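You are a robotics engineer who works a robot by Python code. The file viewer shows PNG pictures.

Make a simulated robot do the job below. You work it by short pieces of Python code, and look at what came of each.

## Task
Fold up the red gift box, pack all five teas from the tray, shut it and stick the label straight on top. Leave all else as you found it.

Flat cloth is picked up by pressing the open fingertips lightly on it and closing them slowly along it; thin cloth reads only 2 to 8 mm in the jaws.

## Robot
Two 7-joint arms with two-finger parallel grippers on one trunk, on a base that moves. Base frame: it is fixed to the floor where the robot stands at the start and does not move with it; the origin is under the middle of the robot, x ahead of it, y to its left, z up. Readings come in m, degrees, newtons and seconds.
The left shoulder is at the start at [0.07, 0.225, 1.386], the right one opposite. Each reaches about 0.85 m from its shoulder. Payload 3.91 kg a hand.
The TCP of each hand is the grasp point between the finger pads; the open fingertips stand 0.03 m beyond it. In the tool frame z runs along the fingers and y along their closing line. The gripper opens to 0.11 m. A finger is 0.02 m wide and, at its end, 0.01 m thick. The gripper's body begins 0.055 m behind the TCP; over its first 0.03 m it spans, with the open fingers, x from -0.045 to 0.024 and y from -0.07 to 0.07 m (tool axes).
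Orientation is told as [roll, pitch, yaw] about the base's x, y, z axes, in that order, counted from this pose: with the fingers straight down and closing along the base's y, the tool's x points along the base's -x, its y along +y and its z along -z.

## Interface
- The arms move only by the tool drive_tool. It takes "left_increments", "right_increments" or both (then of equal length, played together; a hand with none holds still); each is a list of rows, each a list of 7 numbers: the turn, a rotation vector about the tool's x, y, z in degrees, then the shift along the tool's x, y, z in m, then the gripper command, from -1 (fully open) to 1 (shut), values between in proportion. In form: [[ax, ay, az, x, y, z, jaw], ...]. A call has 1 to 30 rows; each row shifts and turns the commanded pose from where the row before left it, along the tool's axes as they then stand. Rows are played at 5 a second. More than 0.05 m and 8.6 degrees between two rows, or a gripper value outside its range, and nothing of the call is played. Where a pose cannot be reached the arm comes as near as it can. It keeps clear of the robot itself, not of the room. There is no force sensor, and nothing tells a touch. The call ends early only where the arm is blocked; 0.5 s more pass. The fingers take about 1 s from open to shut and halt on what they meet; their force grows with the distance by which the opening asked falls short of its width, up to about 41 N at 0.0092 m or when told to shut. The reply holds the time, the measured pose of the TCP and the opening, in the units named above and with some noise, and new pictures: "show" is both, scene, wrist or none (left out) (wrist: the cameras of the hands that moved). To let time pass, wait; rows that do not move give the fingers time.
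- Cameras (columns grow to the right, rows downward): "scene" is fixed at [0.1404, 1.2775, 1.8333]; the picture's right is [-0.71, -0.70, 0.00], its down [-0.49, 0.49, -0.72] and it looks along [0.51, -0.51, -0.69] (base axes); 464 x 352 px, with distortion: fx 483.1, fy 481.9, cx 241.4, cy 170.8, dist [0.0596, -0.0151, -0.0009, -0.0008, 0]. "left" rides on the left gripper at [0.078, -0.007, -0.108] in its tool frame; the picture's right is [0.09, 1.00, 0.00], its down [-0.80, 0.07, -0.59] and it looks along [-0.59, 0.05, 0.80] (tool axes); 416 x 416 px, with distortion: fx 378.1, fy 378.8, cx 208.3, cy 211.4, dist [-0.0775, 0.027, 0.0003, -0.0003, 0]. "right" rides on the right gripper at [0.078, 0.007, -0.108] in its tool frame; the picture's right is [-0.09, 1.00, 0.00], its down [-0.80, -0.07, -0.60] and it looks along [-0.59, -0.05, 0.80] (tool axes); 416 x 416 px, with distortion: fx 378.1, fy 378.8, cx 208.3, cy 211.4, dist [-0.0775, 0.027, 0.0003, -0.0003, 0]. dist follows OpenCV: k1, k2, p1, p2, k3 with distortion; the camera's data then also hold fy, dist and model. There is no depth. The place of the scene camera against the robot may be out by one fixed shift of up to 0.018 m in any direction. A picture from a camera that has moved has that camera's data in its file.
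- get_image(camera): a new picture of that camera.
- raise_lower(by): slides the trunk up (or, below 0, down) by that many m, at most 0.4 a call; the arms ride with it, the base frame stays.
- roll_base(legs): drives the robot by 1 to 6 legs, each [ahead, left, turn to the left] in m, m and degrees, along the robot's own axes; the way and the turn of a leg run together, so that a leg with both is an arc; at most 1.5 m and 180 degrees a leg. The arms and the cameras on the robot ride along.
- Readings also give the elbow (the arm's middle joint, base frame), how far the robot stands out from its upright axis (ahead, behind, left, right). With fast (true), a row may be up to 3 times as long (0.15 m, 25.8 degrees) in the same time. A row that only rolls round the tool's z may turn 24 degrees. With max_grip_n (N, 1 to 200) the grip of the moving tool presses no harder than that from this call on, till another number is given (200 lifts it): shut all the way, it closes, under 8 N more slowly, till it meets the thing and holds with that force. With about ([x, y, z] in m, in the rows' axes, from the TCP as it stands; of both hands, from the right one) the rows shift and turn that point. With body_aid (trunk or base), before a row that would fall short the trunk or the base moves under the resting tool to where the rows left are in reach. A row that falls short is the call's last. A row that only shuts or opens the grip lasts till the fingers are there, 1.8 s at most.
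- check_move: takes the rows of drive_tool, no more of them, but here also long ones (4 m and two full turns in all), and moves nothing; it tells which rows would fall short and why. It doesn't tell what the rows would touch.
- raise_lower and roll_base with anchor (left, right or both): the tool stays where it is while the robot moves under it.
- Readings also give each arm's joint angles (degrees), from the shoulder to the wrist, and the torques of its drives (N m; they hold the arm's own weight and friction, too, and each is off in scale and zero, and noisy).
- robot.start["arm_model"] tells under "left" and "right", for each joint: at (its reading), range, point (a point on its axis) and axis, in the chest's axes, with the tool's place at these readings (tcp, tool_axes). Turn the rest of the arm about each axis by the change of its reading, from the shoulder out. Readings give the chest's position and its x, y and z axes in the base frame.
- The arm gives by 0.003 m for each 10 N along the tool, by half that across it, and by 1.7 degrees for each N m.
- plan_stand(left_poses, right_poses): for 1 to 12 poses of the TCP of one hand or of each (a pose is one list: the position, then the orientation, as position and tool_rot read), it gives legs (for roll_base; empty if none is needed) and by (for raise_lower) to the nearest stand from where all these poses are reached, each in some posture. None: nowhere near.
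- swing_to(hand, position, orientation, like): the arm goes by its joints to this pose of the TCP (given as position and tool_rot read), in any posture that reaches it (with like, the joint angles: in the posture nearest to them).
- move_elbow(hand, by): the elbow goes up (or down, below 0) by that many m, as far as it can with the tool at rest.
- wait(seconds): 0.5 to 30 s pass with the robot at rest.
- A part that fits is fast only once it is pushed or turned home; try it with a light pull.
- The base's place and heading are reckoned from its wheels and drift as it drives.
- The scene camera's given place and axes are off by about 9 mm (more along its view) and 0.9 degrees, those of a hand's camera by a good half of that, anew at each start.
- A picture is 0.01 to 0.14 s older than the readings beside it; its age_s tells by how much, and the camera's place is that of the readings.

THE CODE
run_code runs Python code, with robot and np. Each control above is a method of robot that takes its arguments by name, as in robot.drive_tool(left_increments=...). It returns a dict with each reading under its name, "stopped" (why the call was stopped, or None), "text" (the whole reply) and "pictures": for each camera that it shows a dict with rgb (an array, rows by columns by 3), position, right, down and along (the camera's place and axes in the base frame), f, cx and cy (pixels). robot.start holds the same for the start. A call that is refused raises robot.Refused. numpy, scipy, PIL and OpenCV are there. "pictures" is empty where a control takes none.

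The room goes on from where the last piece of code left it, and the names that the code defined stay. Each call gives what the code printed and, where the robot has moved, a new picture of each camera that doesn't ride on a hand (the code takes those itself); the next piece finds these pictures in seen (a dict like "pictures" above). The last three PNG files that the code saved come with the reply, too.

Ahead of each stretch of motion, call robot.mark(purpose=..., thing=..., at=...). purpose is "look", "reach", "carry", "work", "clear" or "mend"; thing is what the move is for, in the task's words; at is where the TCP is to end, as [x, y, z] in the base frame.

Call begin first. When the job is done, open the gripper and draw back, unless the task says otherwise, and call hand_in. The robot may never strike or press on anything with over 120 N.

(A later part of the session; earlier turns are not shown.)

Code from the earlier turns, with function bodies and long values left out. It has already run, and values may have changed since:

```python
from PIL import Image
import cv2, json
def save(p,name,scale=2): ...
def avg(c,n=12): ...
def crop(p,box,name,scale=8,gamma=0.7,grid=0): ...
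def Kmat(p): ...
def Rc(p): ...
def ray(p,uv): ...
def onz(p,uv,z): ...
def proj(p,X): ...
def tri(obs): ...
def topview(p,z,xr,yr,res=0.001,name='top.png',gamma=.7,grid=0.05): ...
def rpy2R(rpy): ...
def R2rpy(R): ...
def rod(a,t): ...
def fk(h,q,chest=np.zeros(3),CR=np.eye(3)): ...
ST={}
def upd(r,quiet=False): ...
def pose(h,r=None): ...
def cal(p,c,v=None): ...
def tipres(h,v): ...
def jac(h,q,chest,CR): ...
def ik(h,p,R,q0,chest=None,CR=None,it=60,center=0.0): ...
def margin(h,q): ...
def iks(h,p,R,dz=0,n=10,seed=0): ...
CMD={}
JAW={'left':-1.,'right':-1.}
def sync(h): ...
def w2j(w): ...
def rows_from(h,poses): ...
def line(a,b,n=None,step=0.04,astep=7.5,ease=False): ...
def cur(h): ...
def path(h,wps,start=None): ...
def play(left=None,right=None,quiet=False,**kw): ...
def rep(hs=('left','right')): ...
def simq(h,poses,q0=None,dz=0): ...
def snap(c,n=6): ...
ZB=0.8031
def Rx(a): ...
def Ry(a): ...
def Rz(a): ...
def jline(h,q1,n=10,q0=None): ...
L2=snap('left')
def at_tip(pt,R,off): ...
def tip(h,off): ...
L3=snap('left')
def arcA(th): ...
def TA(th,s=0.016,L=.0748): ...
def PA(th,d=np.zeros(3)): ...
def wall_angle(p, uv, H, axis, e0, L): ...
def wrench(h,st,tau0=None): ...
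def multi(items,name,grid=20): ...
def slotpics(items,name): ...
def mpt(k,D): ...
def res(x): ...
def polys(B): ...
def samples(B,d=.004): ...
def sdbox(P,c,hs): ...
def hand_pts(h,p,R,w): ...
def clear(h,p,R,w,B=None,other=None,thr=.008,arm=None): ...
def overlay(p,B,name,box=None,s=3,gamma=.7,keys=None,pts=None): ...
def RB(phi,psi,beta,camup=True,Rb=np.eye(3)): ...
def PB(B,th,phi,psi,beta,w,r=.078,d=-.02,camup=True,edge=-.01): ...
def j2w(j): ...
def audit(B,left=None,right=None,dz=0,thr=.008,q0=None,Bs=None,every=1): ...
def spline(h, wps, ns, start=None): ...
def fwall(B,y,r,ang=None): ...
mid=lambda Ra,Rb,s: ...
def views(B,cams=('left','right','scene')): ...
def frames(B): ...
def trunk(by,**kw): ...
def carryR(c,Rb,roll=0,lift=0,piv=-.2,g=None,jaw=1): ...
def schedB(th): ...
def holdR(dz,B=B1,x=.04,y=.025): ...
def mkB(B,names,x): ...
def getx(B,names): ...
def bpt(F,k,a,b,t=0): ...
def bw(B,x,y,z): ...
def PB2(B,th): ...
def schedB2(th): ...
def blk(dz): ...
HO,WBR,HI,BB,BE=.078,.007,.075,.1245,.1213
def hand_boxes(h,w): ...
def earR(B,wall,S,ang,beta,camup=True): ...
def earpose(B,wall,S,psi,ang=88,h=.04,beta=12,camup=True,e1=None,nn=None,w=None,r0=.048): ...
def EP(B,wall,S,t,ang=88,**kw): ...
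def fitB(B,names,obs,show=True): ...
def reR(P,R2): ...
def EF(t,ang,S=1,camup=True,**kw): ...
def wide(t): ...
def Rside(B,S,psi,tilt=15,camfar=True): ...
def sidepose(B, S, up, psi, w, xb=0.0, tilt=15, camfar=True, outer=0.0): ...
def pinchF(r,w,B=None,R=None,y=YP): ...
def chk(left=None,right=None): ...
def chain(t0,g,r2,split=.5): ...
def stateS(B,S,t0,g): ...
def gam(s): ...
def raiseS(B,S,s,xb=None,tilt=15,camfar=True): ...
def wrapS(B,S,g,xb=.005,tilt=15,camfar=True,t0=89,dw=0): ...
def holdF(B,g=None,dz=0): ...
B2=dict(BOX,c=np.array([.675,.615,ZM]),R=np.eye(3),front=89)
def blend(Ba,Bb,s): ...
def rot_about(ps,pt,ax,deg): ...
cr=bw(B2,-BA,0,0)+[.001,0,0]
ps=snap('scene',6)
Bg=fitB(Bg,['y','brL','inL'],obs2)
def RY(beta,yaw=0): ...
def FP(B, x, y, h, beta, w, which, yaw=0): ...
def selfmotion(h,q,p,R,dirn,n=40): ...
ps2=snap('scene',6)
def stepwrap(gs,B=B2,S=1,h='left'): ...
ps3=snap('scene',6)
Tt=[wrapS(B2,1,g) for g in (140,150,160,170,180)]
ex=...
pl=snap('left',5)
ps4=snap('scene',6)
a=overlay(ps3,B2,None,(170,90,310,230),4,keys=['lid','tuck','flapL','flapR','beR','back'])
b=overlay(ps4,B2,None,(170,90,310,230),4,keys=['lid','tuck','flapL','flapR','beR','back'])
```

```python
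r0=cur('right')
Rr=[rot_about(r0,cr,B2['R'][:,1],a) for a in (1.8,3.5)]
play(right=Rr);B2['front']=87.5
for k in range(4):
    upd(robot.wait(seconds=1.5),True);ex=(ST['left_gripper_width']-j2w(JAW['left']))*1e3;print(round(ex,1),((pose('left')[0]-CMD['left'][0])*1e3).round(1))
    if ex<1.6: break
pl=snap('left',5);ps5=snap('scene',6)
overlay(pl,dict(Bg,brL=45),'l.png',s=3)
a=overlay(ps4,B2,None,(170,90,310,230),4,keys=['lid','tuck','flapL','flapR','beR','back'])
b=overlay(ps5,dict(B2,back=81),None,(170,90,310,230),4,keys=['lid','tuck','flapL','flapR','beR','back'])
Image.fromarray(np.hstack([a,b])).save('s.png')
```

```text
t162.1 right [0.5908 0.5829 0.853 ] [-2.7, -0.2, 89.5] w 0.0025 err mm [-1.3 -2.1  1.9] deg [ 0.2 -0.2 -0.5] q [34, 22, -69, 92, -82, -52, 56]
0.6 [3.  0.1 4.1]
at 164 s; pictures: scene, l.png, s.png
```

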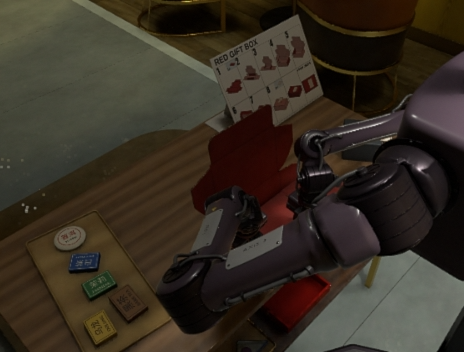

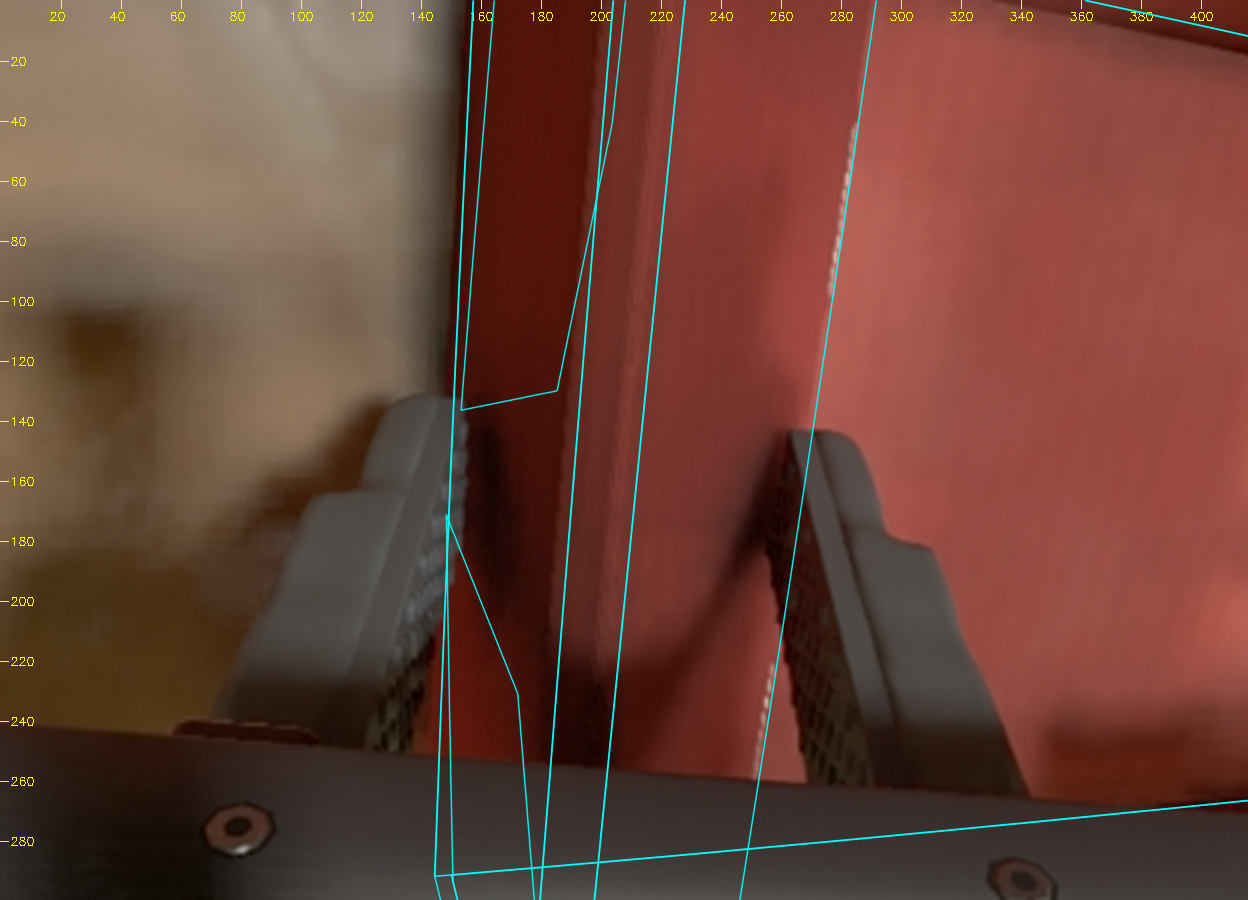

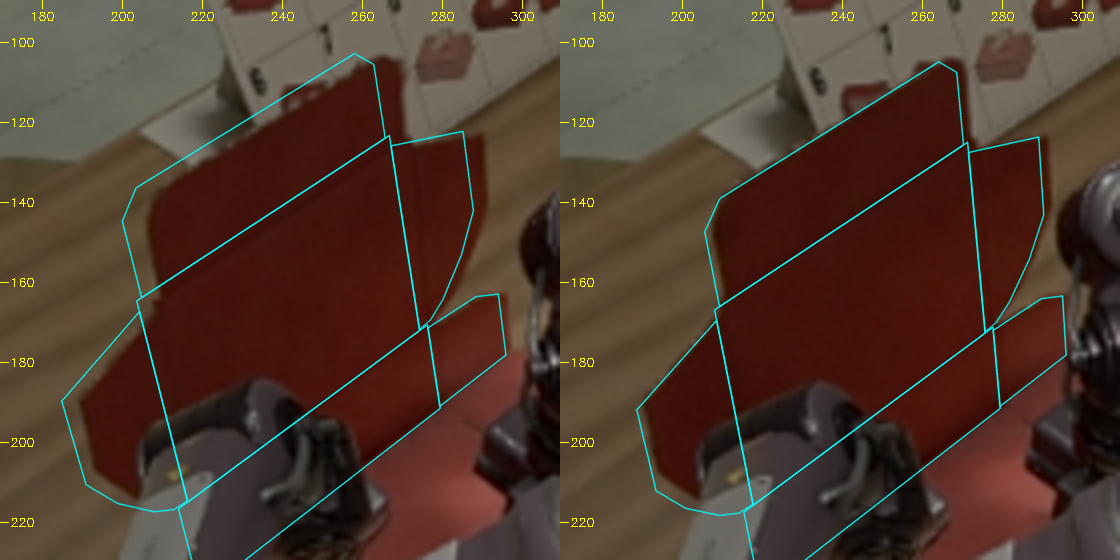

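```python
def settle(h='left',thr=1.8,n=4):
    for k in range(n):
        ex=(ST[h+'_gripper_width']-j2w(JAW[h]))*1e3
        if ex<thr: return True
        upd(robot.wait(seconds=1.2),True);print('   wait',round((ST[h+'_gripper_width']-j2w(JAW[h]))*1e3,1),((pose(h)[0]-CMD[h][0])*1e3).round(1))
    return (ST[h+'_gripper_width']-j2w(JAW[h]))*1e3<thr
stepwrap([148,152,155,158])
if settle():
    stepwrap([162,166,169,172]);settle()
pl=snap('left',5);ps6=snap('scene',6)
overlay(pl,dict(Bg,brL=75),'l.png',s=3)
overlay(ps6,dict(B2,back=84),'s.png',(170,90,310,230),5,keys=['lid','tuck','flapL','flapR','beR','back']);
```

```text
t164.6 left [0.6731 0.7259 0.8618] [9.9, 15.0, -177.6] w 0.0345 err mm [ 1.1 -1.   4.5] deg [-0.3 -0.2  0.2] q [47, 41, -84, 98, -48, -38, -53]
   g 158 w excess mm 4.3
   wait 0.9 [0.6 0.1 3.4]
t167.1 left [0.6737 0.7291 0.8583] [3.0, 15.2, -179.7] w 0.0183 err mm [ 1.6 -1.   3.9] deg [ 0.2 -0.2 -0.1] q [48, 37, -84, 96, -55, -43, -50]
   g 172 w excess mm 1.2
at 167 s; pictures: scene, l.png, s.png
```

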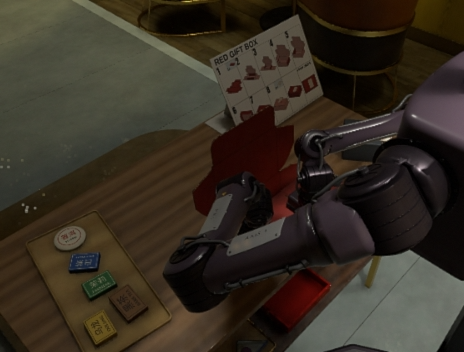

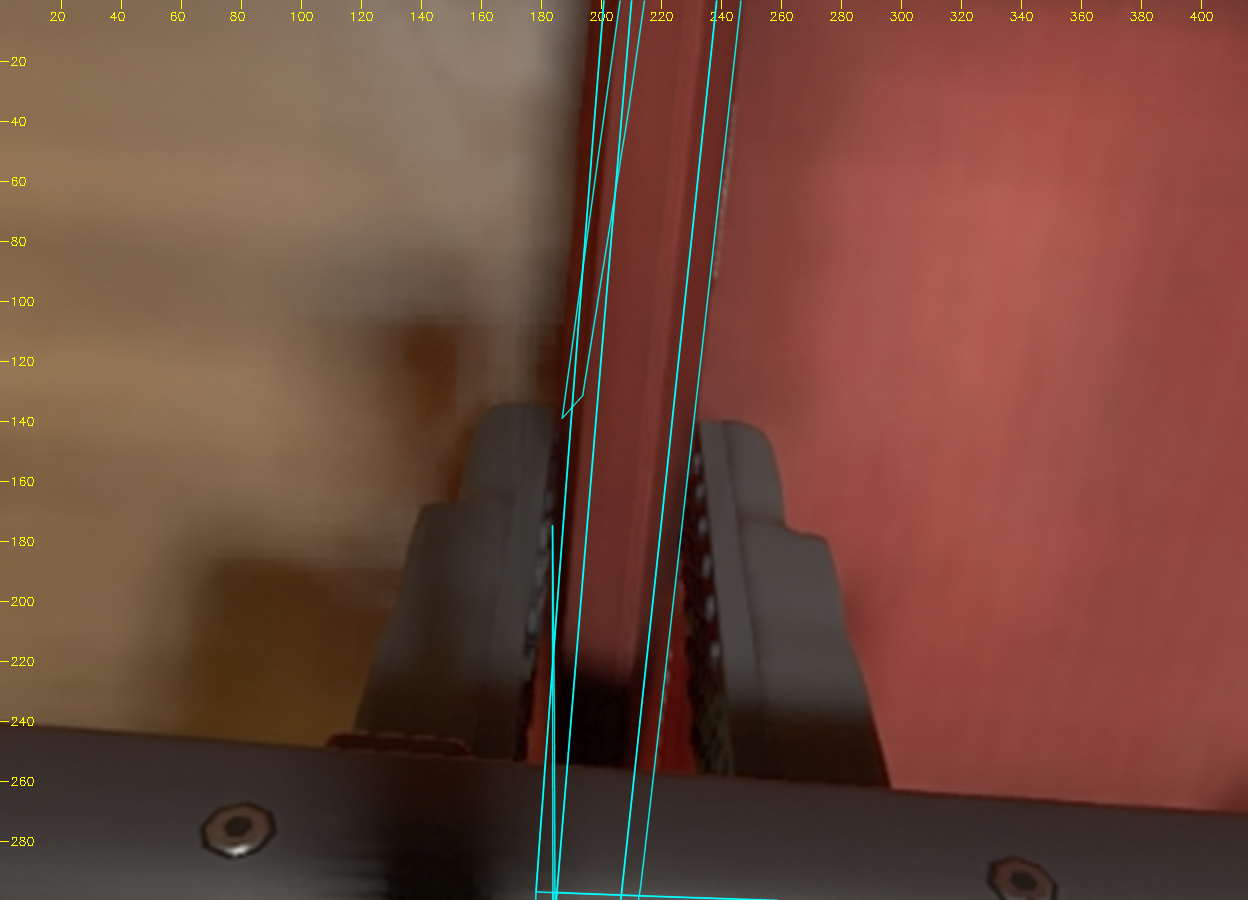

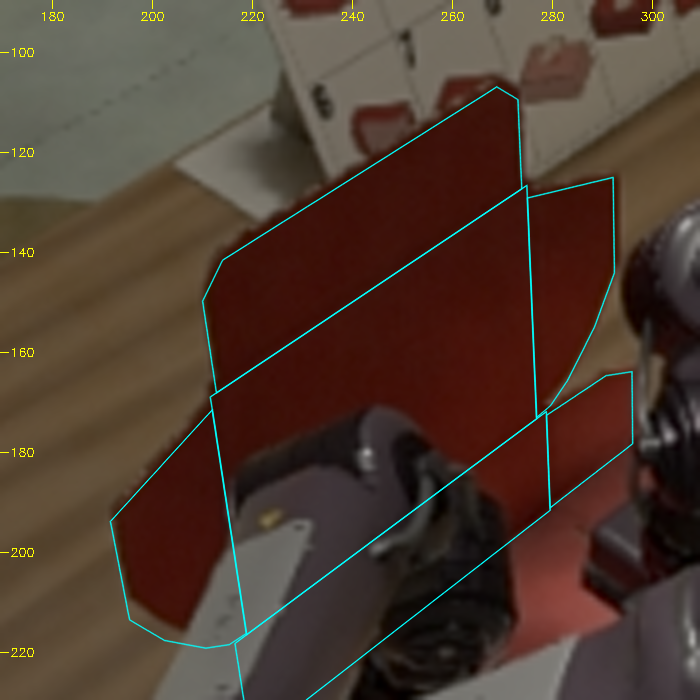

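```python
T=[wrapS(B2,1,g) for g in (175,178,180)]
T+=[(T[-1][0],T[-1][1],w2j(.006))]*2
r=play(left=T)
print([k for k in r if k not in('pictures','text')]);print(r['text'][:120],'...',r['text'][-400:])
pl=snap('left',5)
overlay(pl,None,'l.png',(140,0,300,280),s=4);
```

```text
t168.5 left [0.6713 0.7339 0.8544] [0.3, 15.1, 179.6] w 0.0091 err mm [-0.8  1.1  1.2] deg [ 0.6 -0.1 -0.1] q [48, 35, -85, 95, -57, -45, -48]
['stopped', 'clock', 'left_position', 'left_tool_rot', 'left_gripper_width', 'left_joint angles', 'left_joint torques', 'left_elbow', 'right_position', 'right_tool_rot', 'right_gripper_width', 'right_joint angles', 'right_joint torques', 'right_elbow', "left joints allow a turn about the tool's z of", 'trunk travel left (down, up)', 'robot x, y, heading', 'stands out', 'chest position', 'chest axes']
clock: 168.5
left_position: [0.6713, 0.7339, 0.8544]
left_tool_rot: [0.3, 15.1, 179.6]
left_gripper_width: 0.0091
left_j ... 1.16, 5.13, 5.17, 0.38, 0.12, -0.21]
right_elbow: [0.4824, 0.3024, 1.1264]
left joints allow a turn about the tool's z of: [160.0, -360.0]
trunk travel left (down, up): [-0.851, 0.089]
robot x, y, heading: [0.2448, 0.6202, 0.9]
stands out: [0.499, 0.265, 0.452, 0.395]
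chest position: [0.2455, 0.6201, 1.3551]
chest axes: [[0.9999, 0.0151, -0.0031], [-0.0151, 0.9999, -0.0002], [0.0031, 0.0003, 1.0]]
at 169 s; pictures: scene, l.png
```

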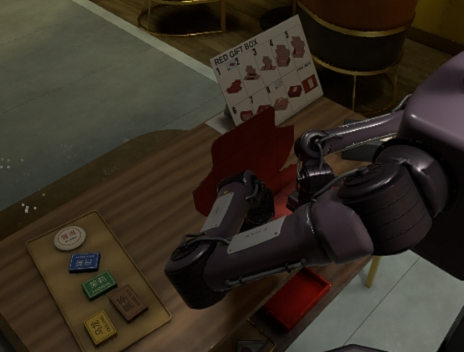

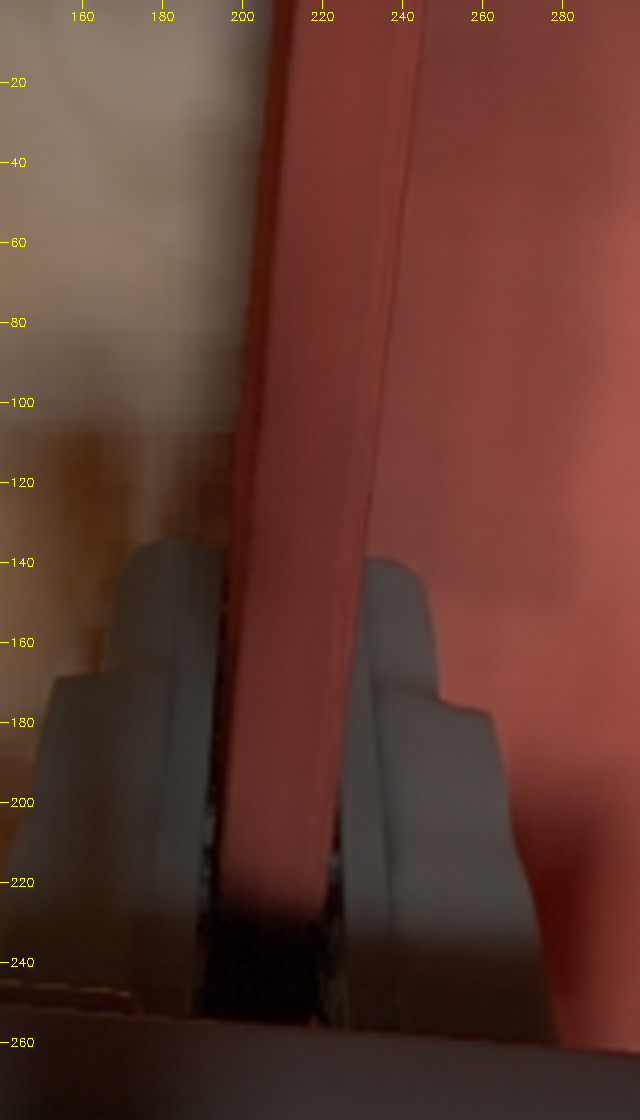

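```python
p0,R0_,j0=cur('left')
T=[(p0+[0,0,-.002],R0_,w2j(.003)),(p0+[0,0,-.005],R0_,w2j(.003)),(p0+[0,0,-.008],R0_,w2j(.003)),(p0+[0,0,-.008],R0_,w2j(.003))]
play(left=T)
pa=snap('left',4)
T=[(p0+[0,0,-.004],R0_,w2j(.012)),(p0+[0,-.003,-.002],R0_,w2j(.02)),(p0+[0,-.005,0],R0_,w2j(.022))]
play(left=T)
pl=snap('left',5)
multi([(pa,(150,0,290,280),4,.7),(pl,(150,0,290,280),4,.7)],'l.png')
```

```text
t169.5 left [0.6713 0.734  0.8541] [0.2, 15.0, 179.5] w 0.0086 err mm [-0.8  1.2  8.9] deg [ 0.7 -0.  -0.2] q [48, 35, -84, 94, -57, -45, -49]
t170.7 left [0.6727 0.7286 0.8536] [0.8, 14.9, 179.8] w 0.0218 err mm [0.6 0.8 0.4] deg [ 0.1  0.1 -0. ] q [48, 35, -84, 94, -57, -45, -48]
at 171 s; pictures: scene, l.png
```

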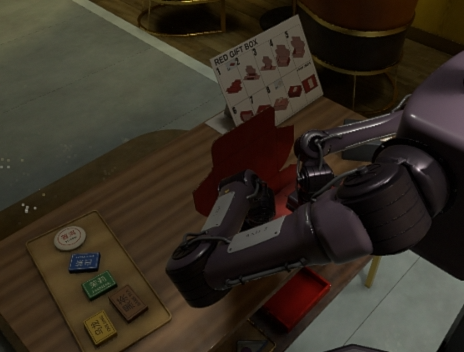

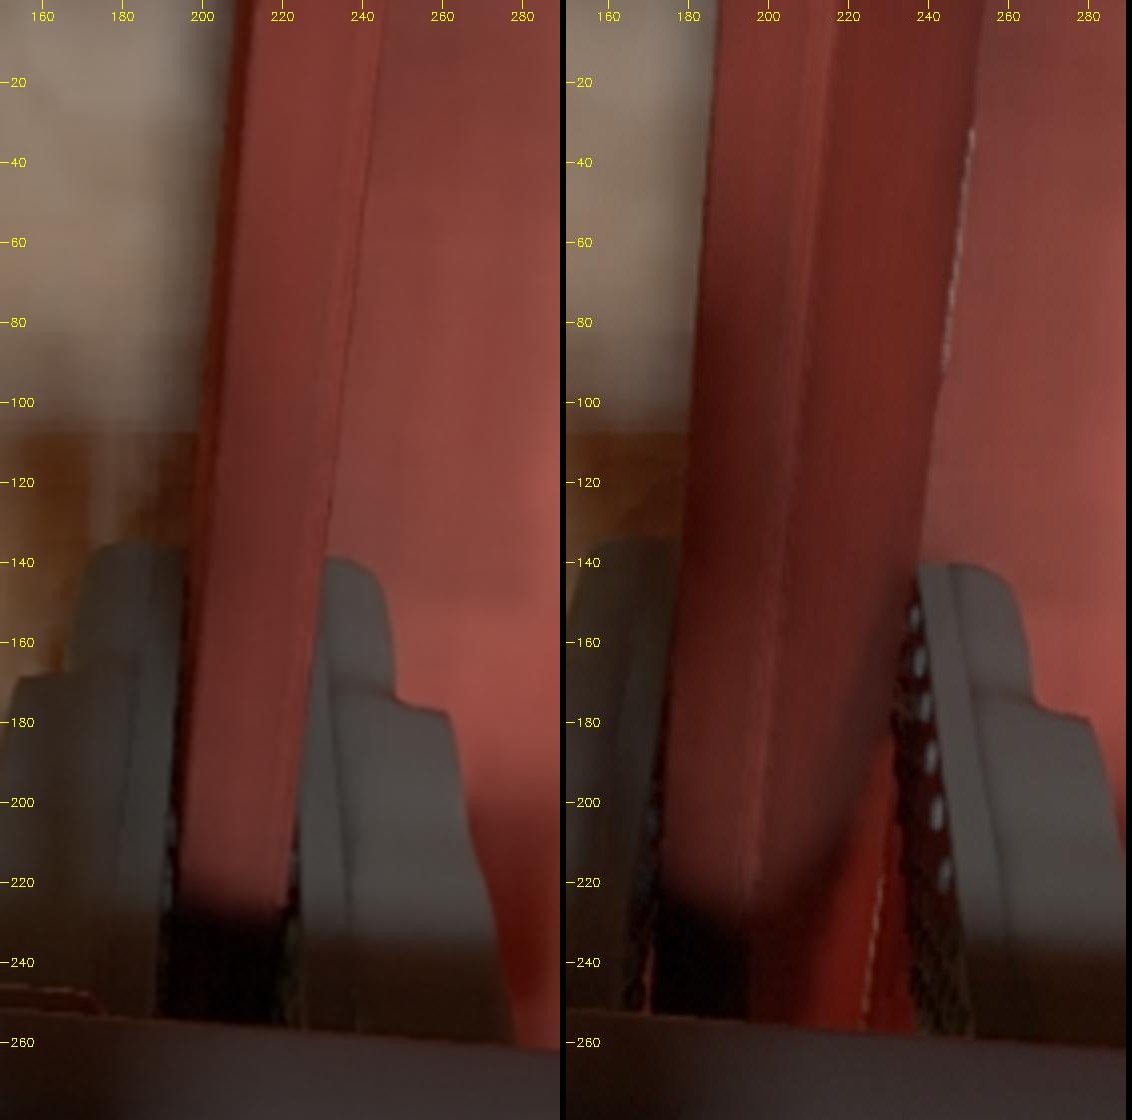

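```python
def lockpose(B,S,z,w,tilt=22,xb=.015,dy=0):
    R=Rside(B,S,0,tilt)   # placeholder, replaced below
    X,Yb,Z=B['R'].T;g=np.radians(tilt);zz=-Z*np.cos(g)+X*np.sin(g);xx=X*np.cos(g)+Z*np.sin(g)
    R=np.c_[xx,np.cross(zz,xx),zz]
    return (B['c']+X*xb+S*Yb*(BB-.0033+dy)+Z*z,R,w2j(w))
print(R2rpy(lockpose(B2,1,.05,.01)[1]),lockpose(B2,1,.05,.01)[0])
W=[lockpose(B2,1,.052,.014,19,.006,-.001),lockpose(B2,1,.050,.0095,22,.012),lockpose(B2,1,.046,.008,22,.012),lockpose(B2,1,.042,.008,22,.012)]
audit(dict(stateS(B2,1,90,180),back=87),left=W,thr=.003)
robot.mark(purpose='work',thing='left inner wall of the gift box',at=W[-1][0].round(3).tolist())
play(left=W)
pl=snap('left',4);ps7=snap('scene',5)
multi([(pa,(150,0,290,280),4,.7),(pl,(150,0,290,280),4,.7)],'l.png')
overlay(ps7,dict(B2,back=84),'s.png',(170,90,310,230),5,keys=['lid','tuck','flapL','flapR','beR','back']);
```

```text
[  0.   22.  179.6] [0.68984576 0.73209233 0.8522    ]
0 left e0.000  [(-1, 'f-', 'beL'), (-1, 'f-2', 'beL'), (1, 'f-', 'outL'), (1, 'f-2', 'brL'), (1, 'f-2', 'feL'), (1, 'f-2', 'outL')]
1 left e0.000  [(-2, 'f-', 'beL'), (-2, 'f-2', 'beL'), (0, 'f+', 'inL'), (0, 'f+2', 'brL'), (0, 'f+2', 'inL'), (0, 'f-', 'outL')]
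2 left e0.000  [(-3, 'f-', 'beL'), (-3, 'f-2', 'beL'), (-1, 'f+', 'inL'), (-1, 'f+2', 'brL'), (-1, 'f+2', 'inL'), (-1, 'f-2', 'brL')]
3 left e0.000  [(-3, 'f-', 'beL'), (-3, 'f-2', 'beL'), (-2, 'block', 'brL'), (-2, 'block', 'inL'), (-2, 'block', 'outL'), (-1, 'f+', 'inL')]
t172.0 left [0.6871 0.7321 0.847 ] [-0.2, 21.8, 179.5] w 0.0104 err mm [ 0.3 -0.   2.8] deg [ 0.2  0.2 -0. ] q [49, 36, -89, 95, -44, -50, -55]
at 172 s; pictures: scene, l.png, s.png
```

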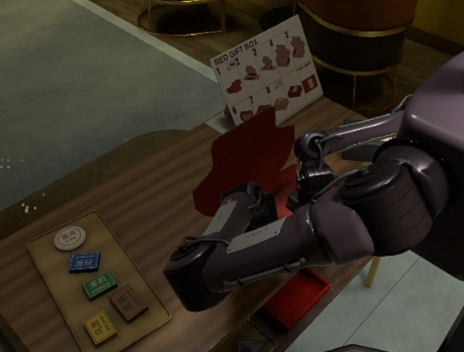

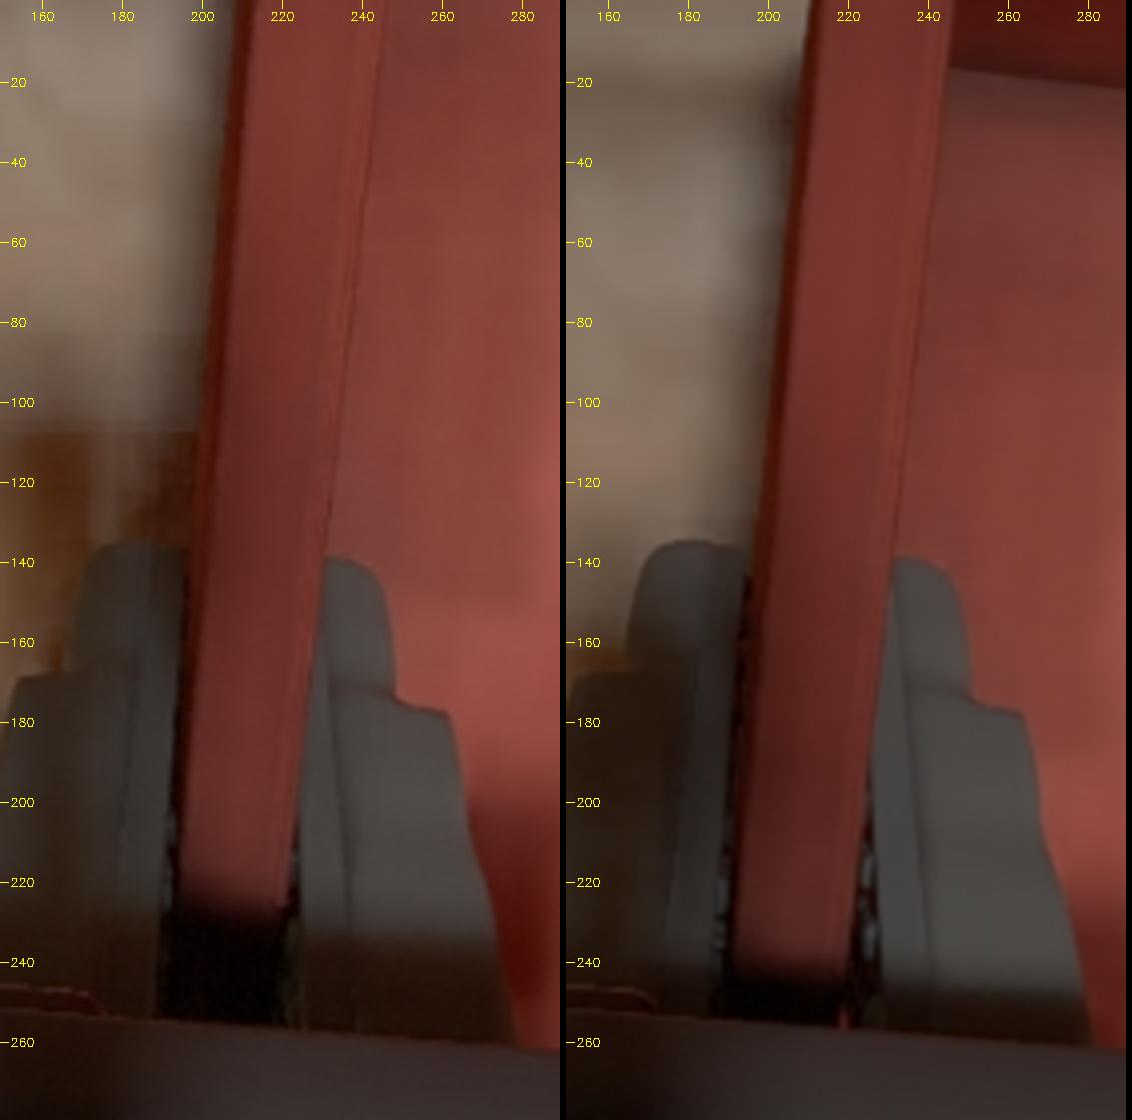

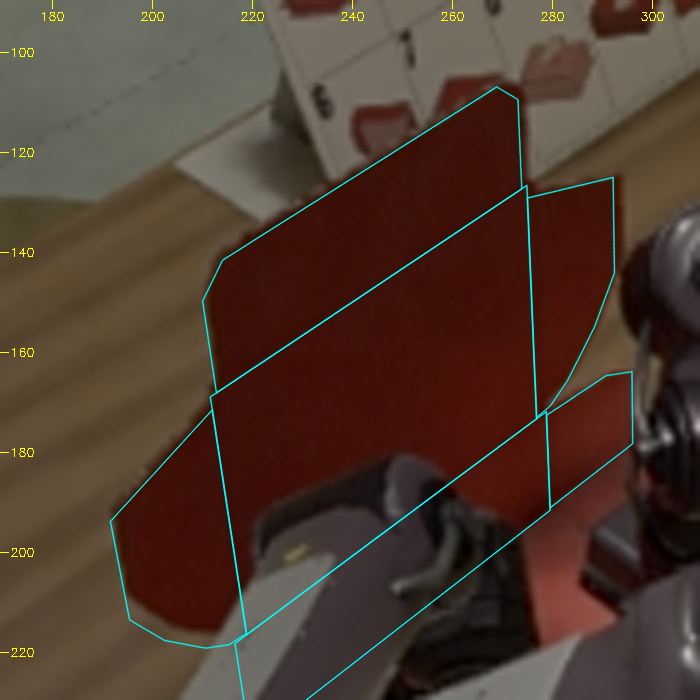

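```python
W=[lockpose(B2,1,.039,.006,22,.012),lockpose(B2,1,.036,.005,22,.012),lockpose(B2,1,.033,.005,22,.012),lockpose(B2,1,.033,.005,22,.012),lockpose(B2,1,.033,.005,22,.012)]
play(left=W)
pl2=snap('left',4);ps8=snap('scene',5)
multi([(pl,(150,0,290,280),4,.7),(pl2,(150,0,290,280),4,.7)],'l.png')
overlay(ps8,dict(B2,back=84),'s.png',(170,90,310,230),5,keys=['lid','tuck','flapL','flapR','beR','back']);
```

```text
t173.2 left [0.6859 0.7342 0.8446] [-0.1, 22.0, 179.3] w 0.0086 err mm [-0.9  2.1  9.4] deg [ 0.1 -0.  -0.3] q [48, 36, -90, 95, -43, -49, -56]
at 173 s; pictures: scene, l.png, s.png
```

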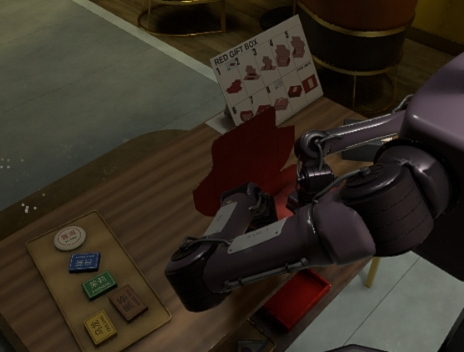

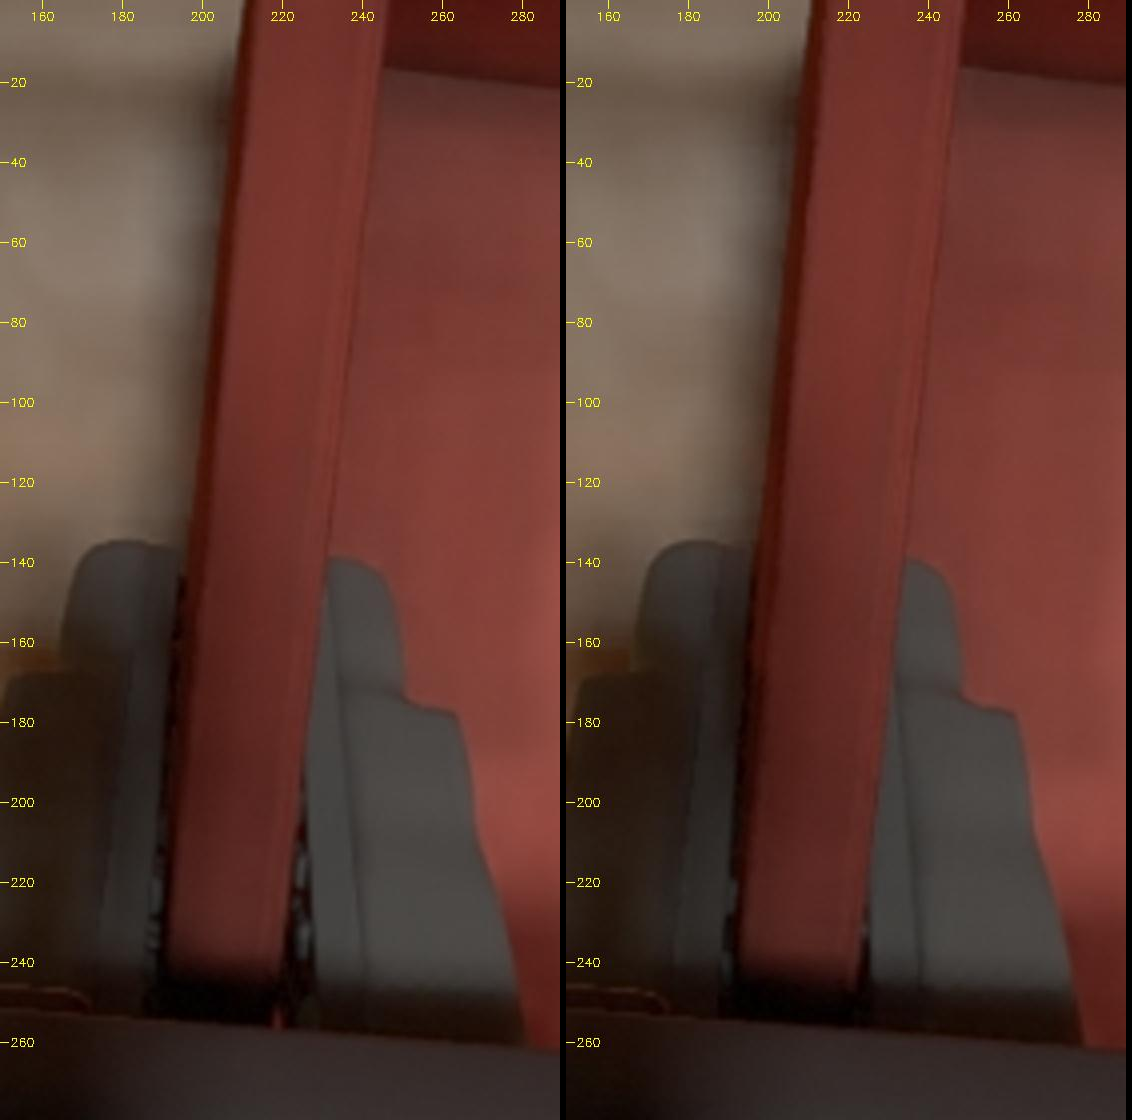

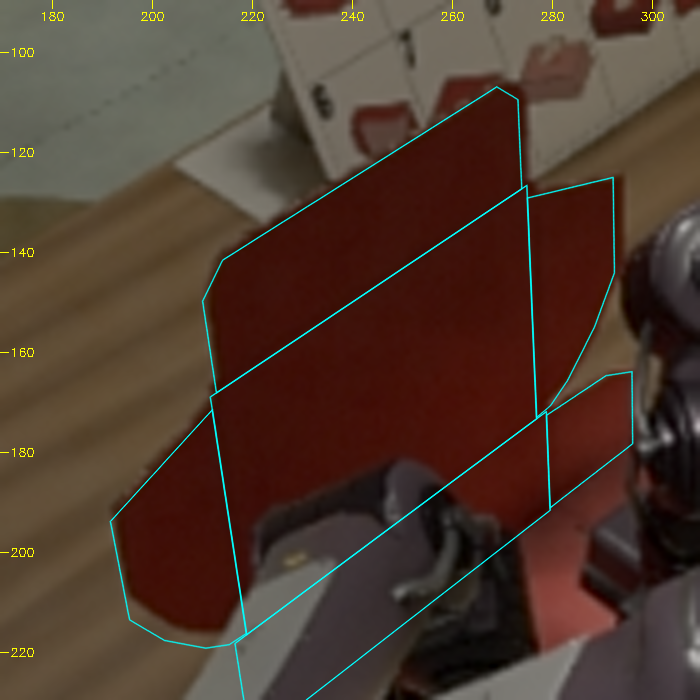

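```python
W=[lockpose(B2,1,.033,.0085,22,.012),lockpose(B2,1,.033,.0085,22,.012),lockpose(B2,1,.033,.0085,22,.012)]
play(left=W)
pl3=snap('left',4)
multi([(pl2,(150,0,290,280),4,.7),(pl3,(150,0,290,280),4,.7)],'l.png')
```

```text
t174.0 left [0.6859 0.7342 0.8446] [0.0, 22.0, 179.1] w 0.0086 err mm [-0.9  2.1  9.4] deg [ 0.   0.  -0.5] q [49, 36, -90, 95, -43, -49, -56]
at 174 s; pictures: scene, l.png
```

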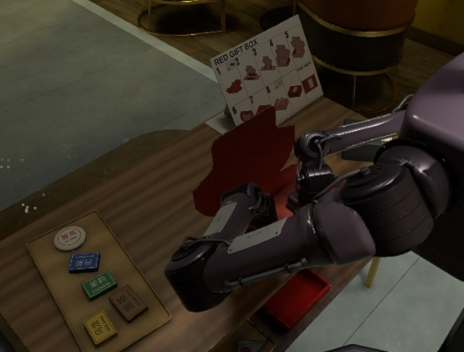

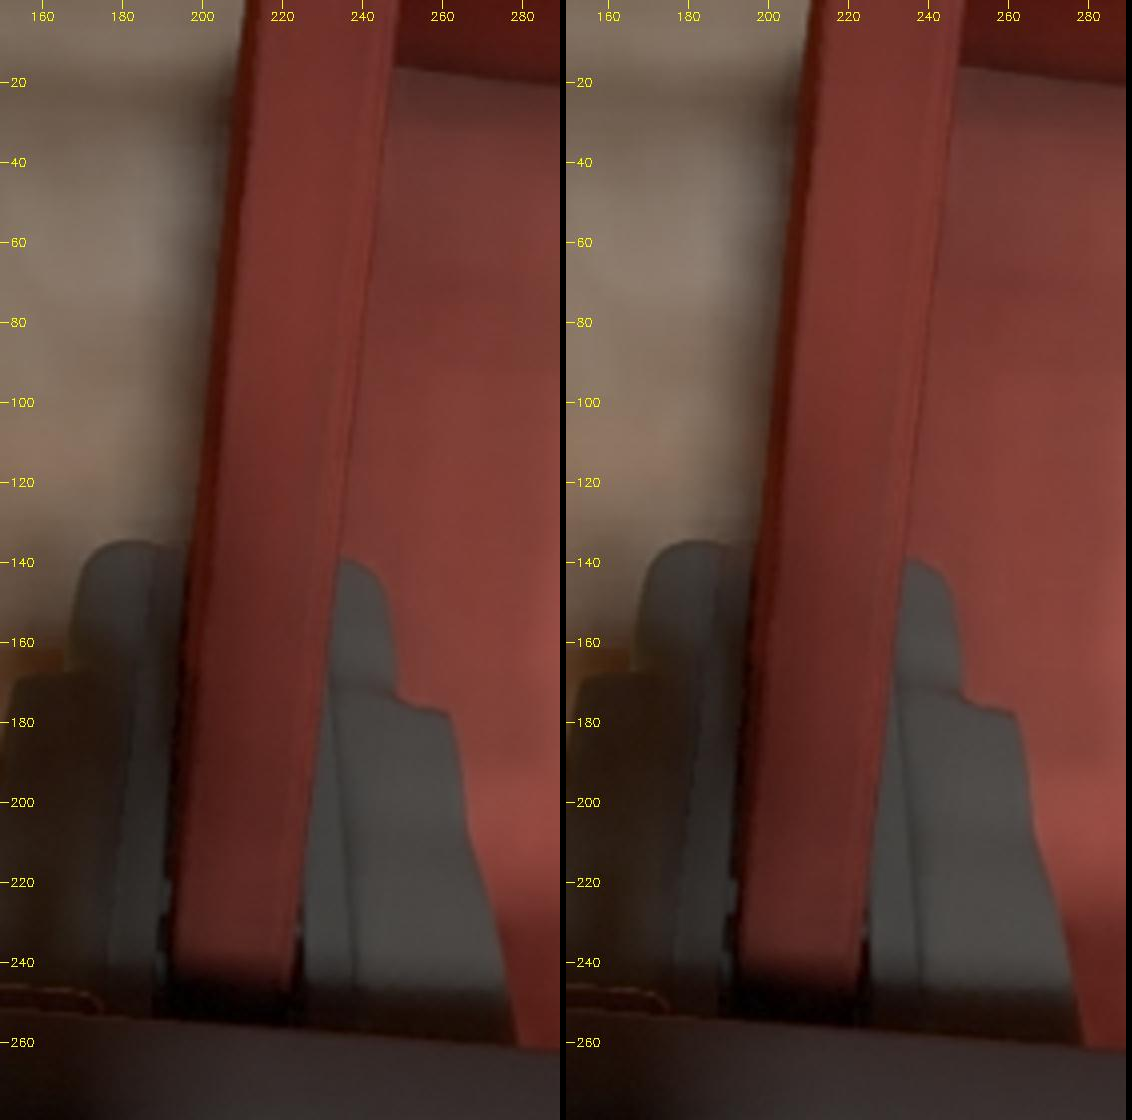

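```python
W=[lockpose(B2,1,.033,.018,22,.012,-.002),lockpose(B2,1,.036,.018,22,.012,-.002),lockpose(B2,1,.044,.018,22,.012,-.003),lockpose(B2,1,.05,.018,20,.01,-.003)]
play(left=W)
pl4=snap('left',4)
multi([(pl3,(150,0,290,280),4,.7),(pl4,(150,0,290,280),4,.7)],'l.png')
```

```text
t175.2 left [0.6844 0.7298 0.8521] [-0.4, 19.8, 179.8] w 0.0184 err mm [-0.4  0.7 -0.1] deg [0.4 0.2 0.3] q [48, 35, -87, 95, -50, -49, -52]
at 175 s; pictures: scene, l.png
```

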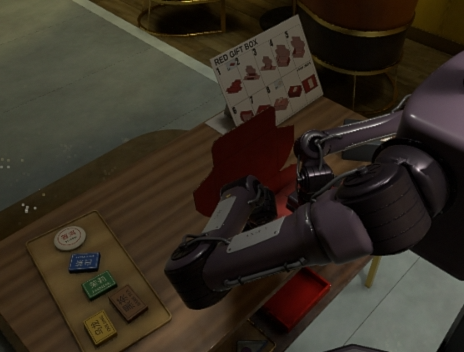

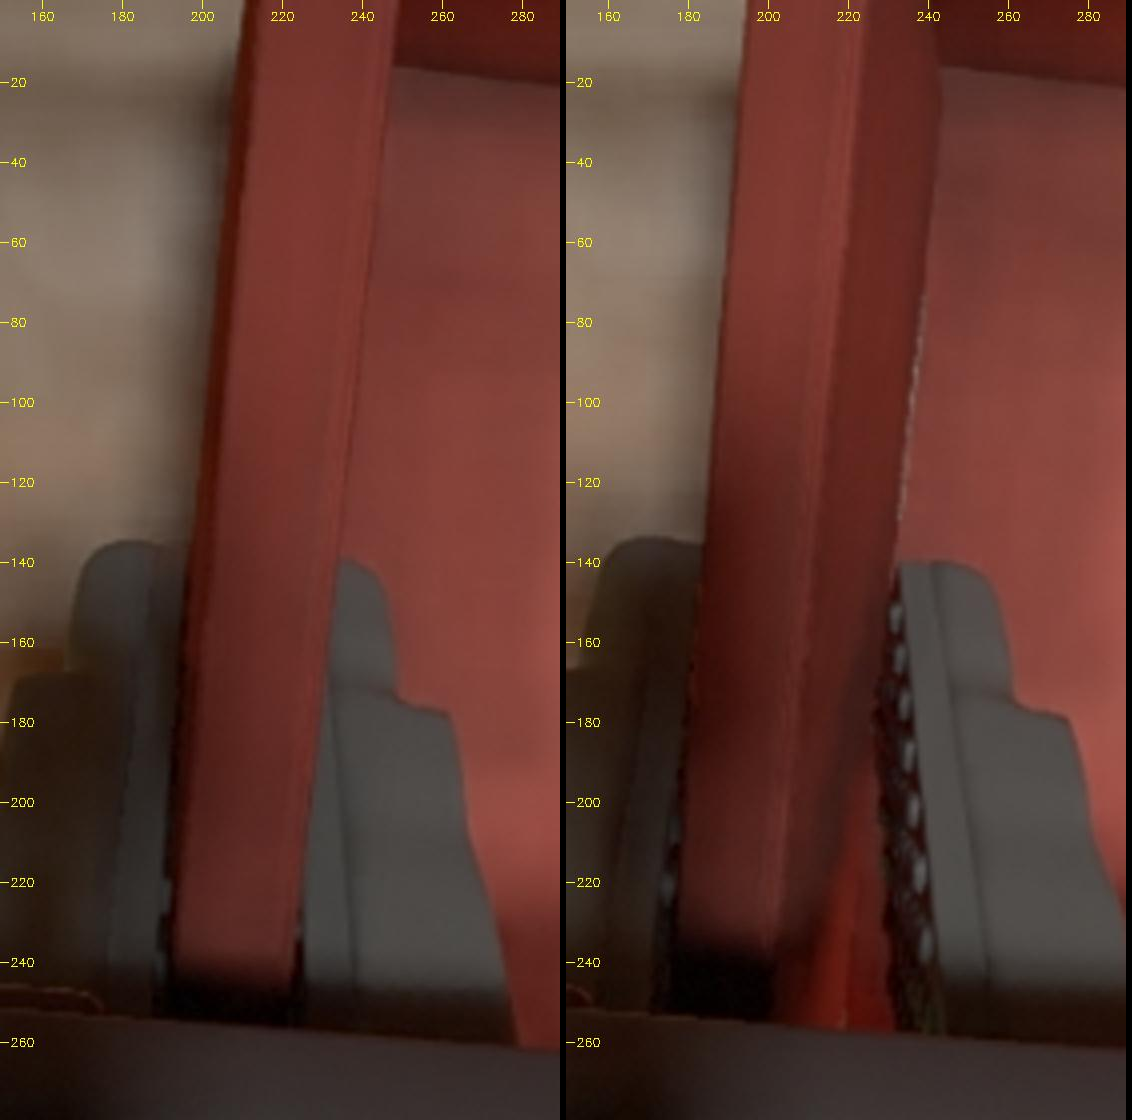

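```python
names=['L0','R0','L1','R1','R2','R3','R4','L2','L3','L4','L5','L6','L7','L8','L9','L10','L11','L12']
ims=[]
for n in names:
    p=globals()[n];im=cv2.resize(((p['rgb']/255.)**.7*255).astype(np.uint8),(260,260));cv2.putText(im,n+' z%.2f'%p['position'][2],(4,250),0,.55,(255,255,0),2);ims.append(im)
Image.fromarray(np.vstack([np.hstack(ims[i:i+6]) for i in range(0,18,6)])).save('z.png')
```

```text
at 175 s; pictures: z.png
```

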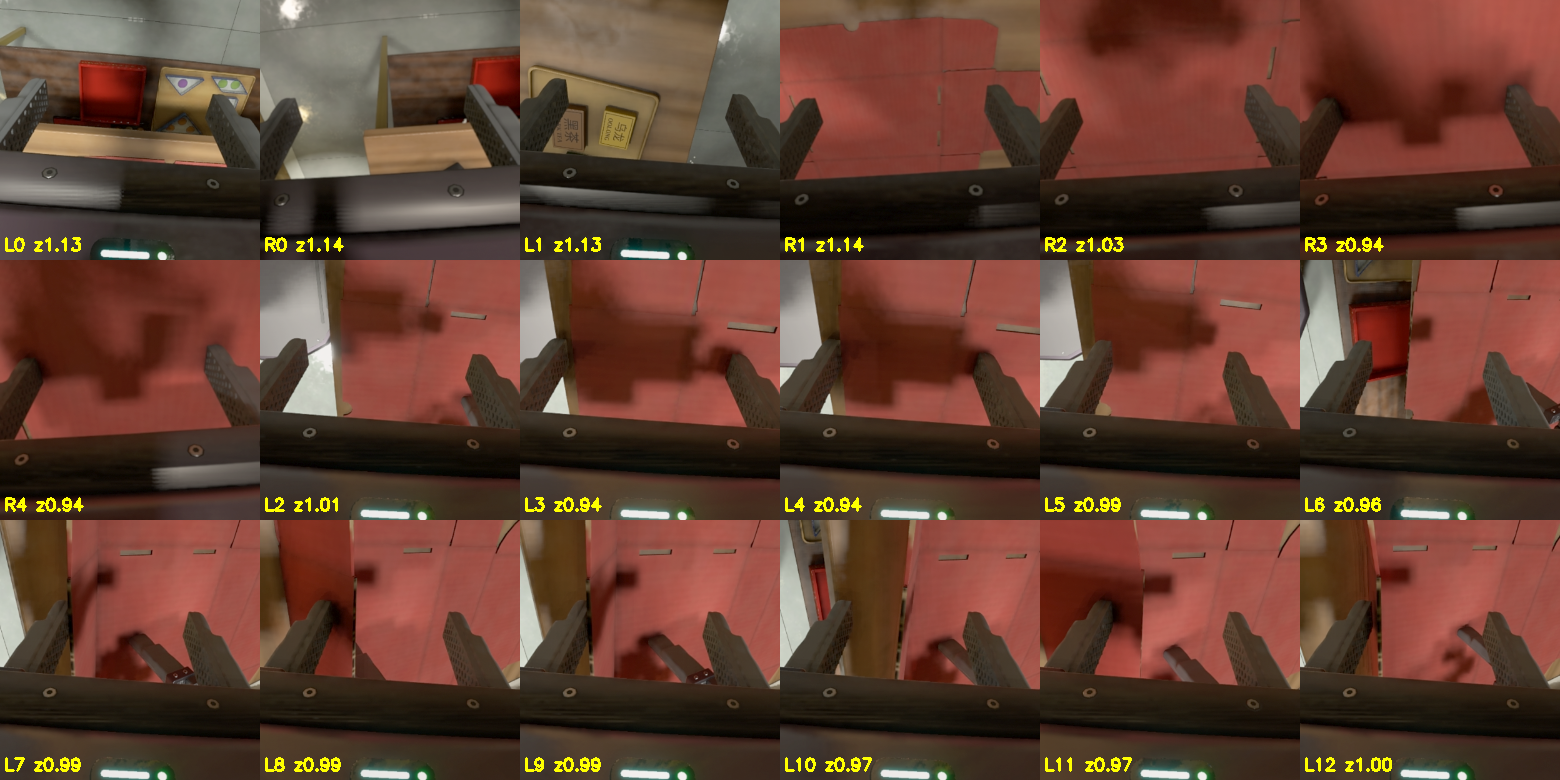

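```python
def rect(p,uv,size=.06,res=.0001,z=ZB,g=.7,gain=3):
    c=onz(p,np.array(uv,float),z)
    o=topview(p,z,(c[0]-size/2,c[0]+size/2),(c[1]-size/2,c[1]+size/2),res,None,g,0).astype(np.float32)
    m=np.median(o.reshape(-1,3),0);o=np.clip((o-m)*gain+128,0,255).astype(np.uint8).copy()
    for k in range(0,o.shape[0],50): cv2.line(o,(k,0),(k,6),(0,0,0),1);cv2.line(o,(0,k),(6,k),(0,0,0),1)
    return o
c3=lambda p,c:p if 'st' in p else cal(p,c)
a=rect(c3(L3,'left'),(335,100),.07);b=rect(c3(L2,'left'),(300,85),.07)
Image.fromarray(np.hstack([a,b])).save('z.png');print(L3['position'],onz(L3,np.array([335,100.]),ZB))
```

```text
[0.60057007 0.78640188 0.94331357] [0.65979253 0.73760813 0.8031    ]
at 175 s; pictures: z.png
```

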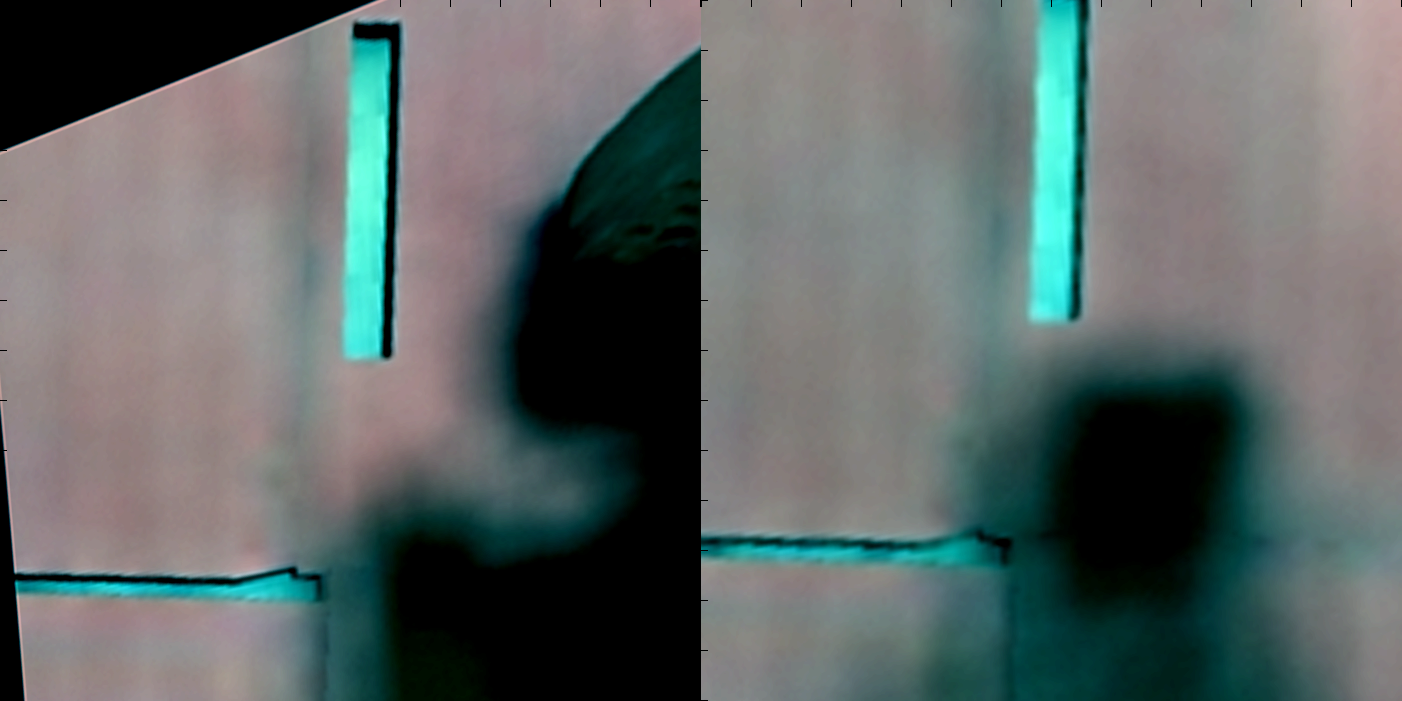

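```python
L=lambda z,w:lockpose(B2,1,z,w,22,.012)
W=[L(.048,.010),L(.045,.005),L(.042,.005),L(.036,.005),L(.030,.0082),L(.026,.0082),L(.026,.0082)]
play(left=W)
for k in range(4):
    upd(robot.wait(seconds=2),True);rep(['left'])
pl5=snap('left',4);ps9=snap('scene',5)
multi([(pl3,(150,0,290,280),4,.7),(pl5,(150,0,290,280),4,.7)],'l.png')
overlay(ps9,dict(B2,back=84),'s.png',(170,90,310,230),5,keys=['lid','tuck','flapL','flapR','beR','back']);
```

```text
t176.7 left [0.6877 0.7345 0.8434] [-0.3, 21.8, 179.4] w 0.009 err mm [ 0.9  2.4 15.2] deg [ 0.3  0.2 -0.1] q [48, 36, -89, 94, -44, -49, -56]
t178.8 left [0.6865 0.7317 0.8436] [-0.2, 21.4, 179.6] w 0.0089 err mm [-0.3 -0.4 15.4] deg [0.2 0.6 0.1] q [48, 36, -89, 93, -44, -49, -56]
t180.8 left [0.6866 0.7316 0.8432] [-0.3, 21.4, 179.7] w 0.009 err mm [-0.2 -0.5 15. ] deg [0.3 0.6 0.2] q [48, 36, -89, 93, -44, -49, -56]
t182.8 left [0.6866 0.7341 0.8421] [-0.3, 21.3, 179.8] w 0.0091 err mm [-0.2  2.  13.9] deg [0.3 0.7 0.3] q [48, 35, -89, 93, -44, -49, -56]
t184.8 left [0.6866 0.734  0.8417] [-0.2, 21.2, 179.6] w 0.0091 err mm [-0.2  1.9 13.5] deg [0.2 0.8 0.1] q [48, 36, -89, 93, -44, -49, -56]
at 185 s; pictures: scene, l.png, s.png
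```

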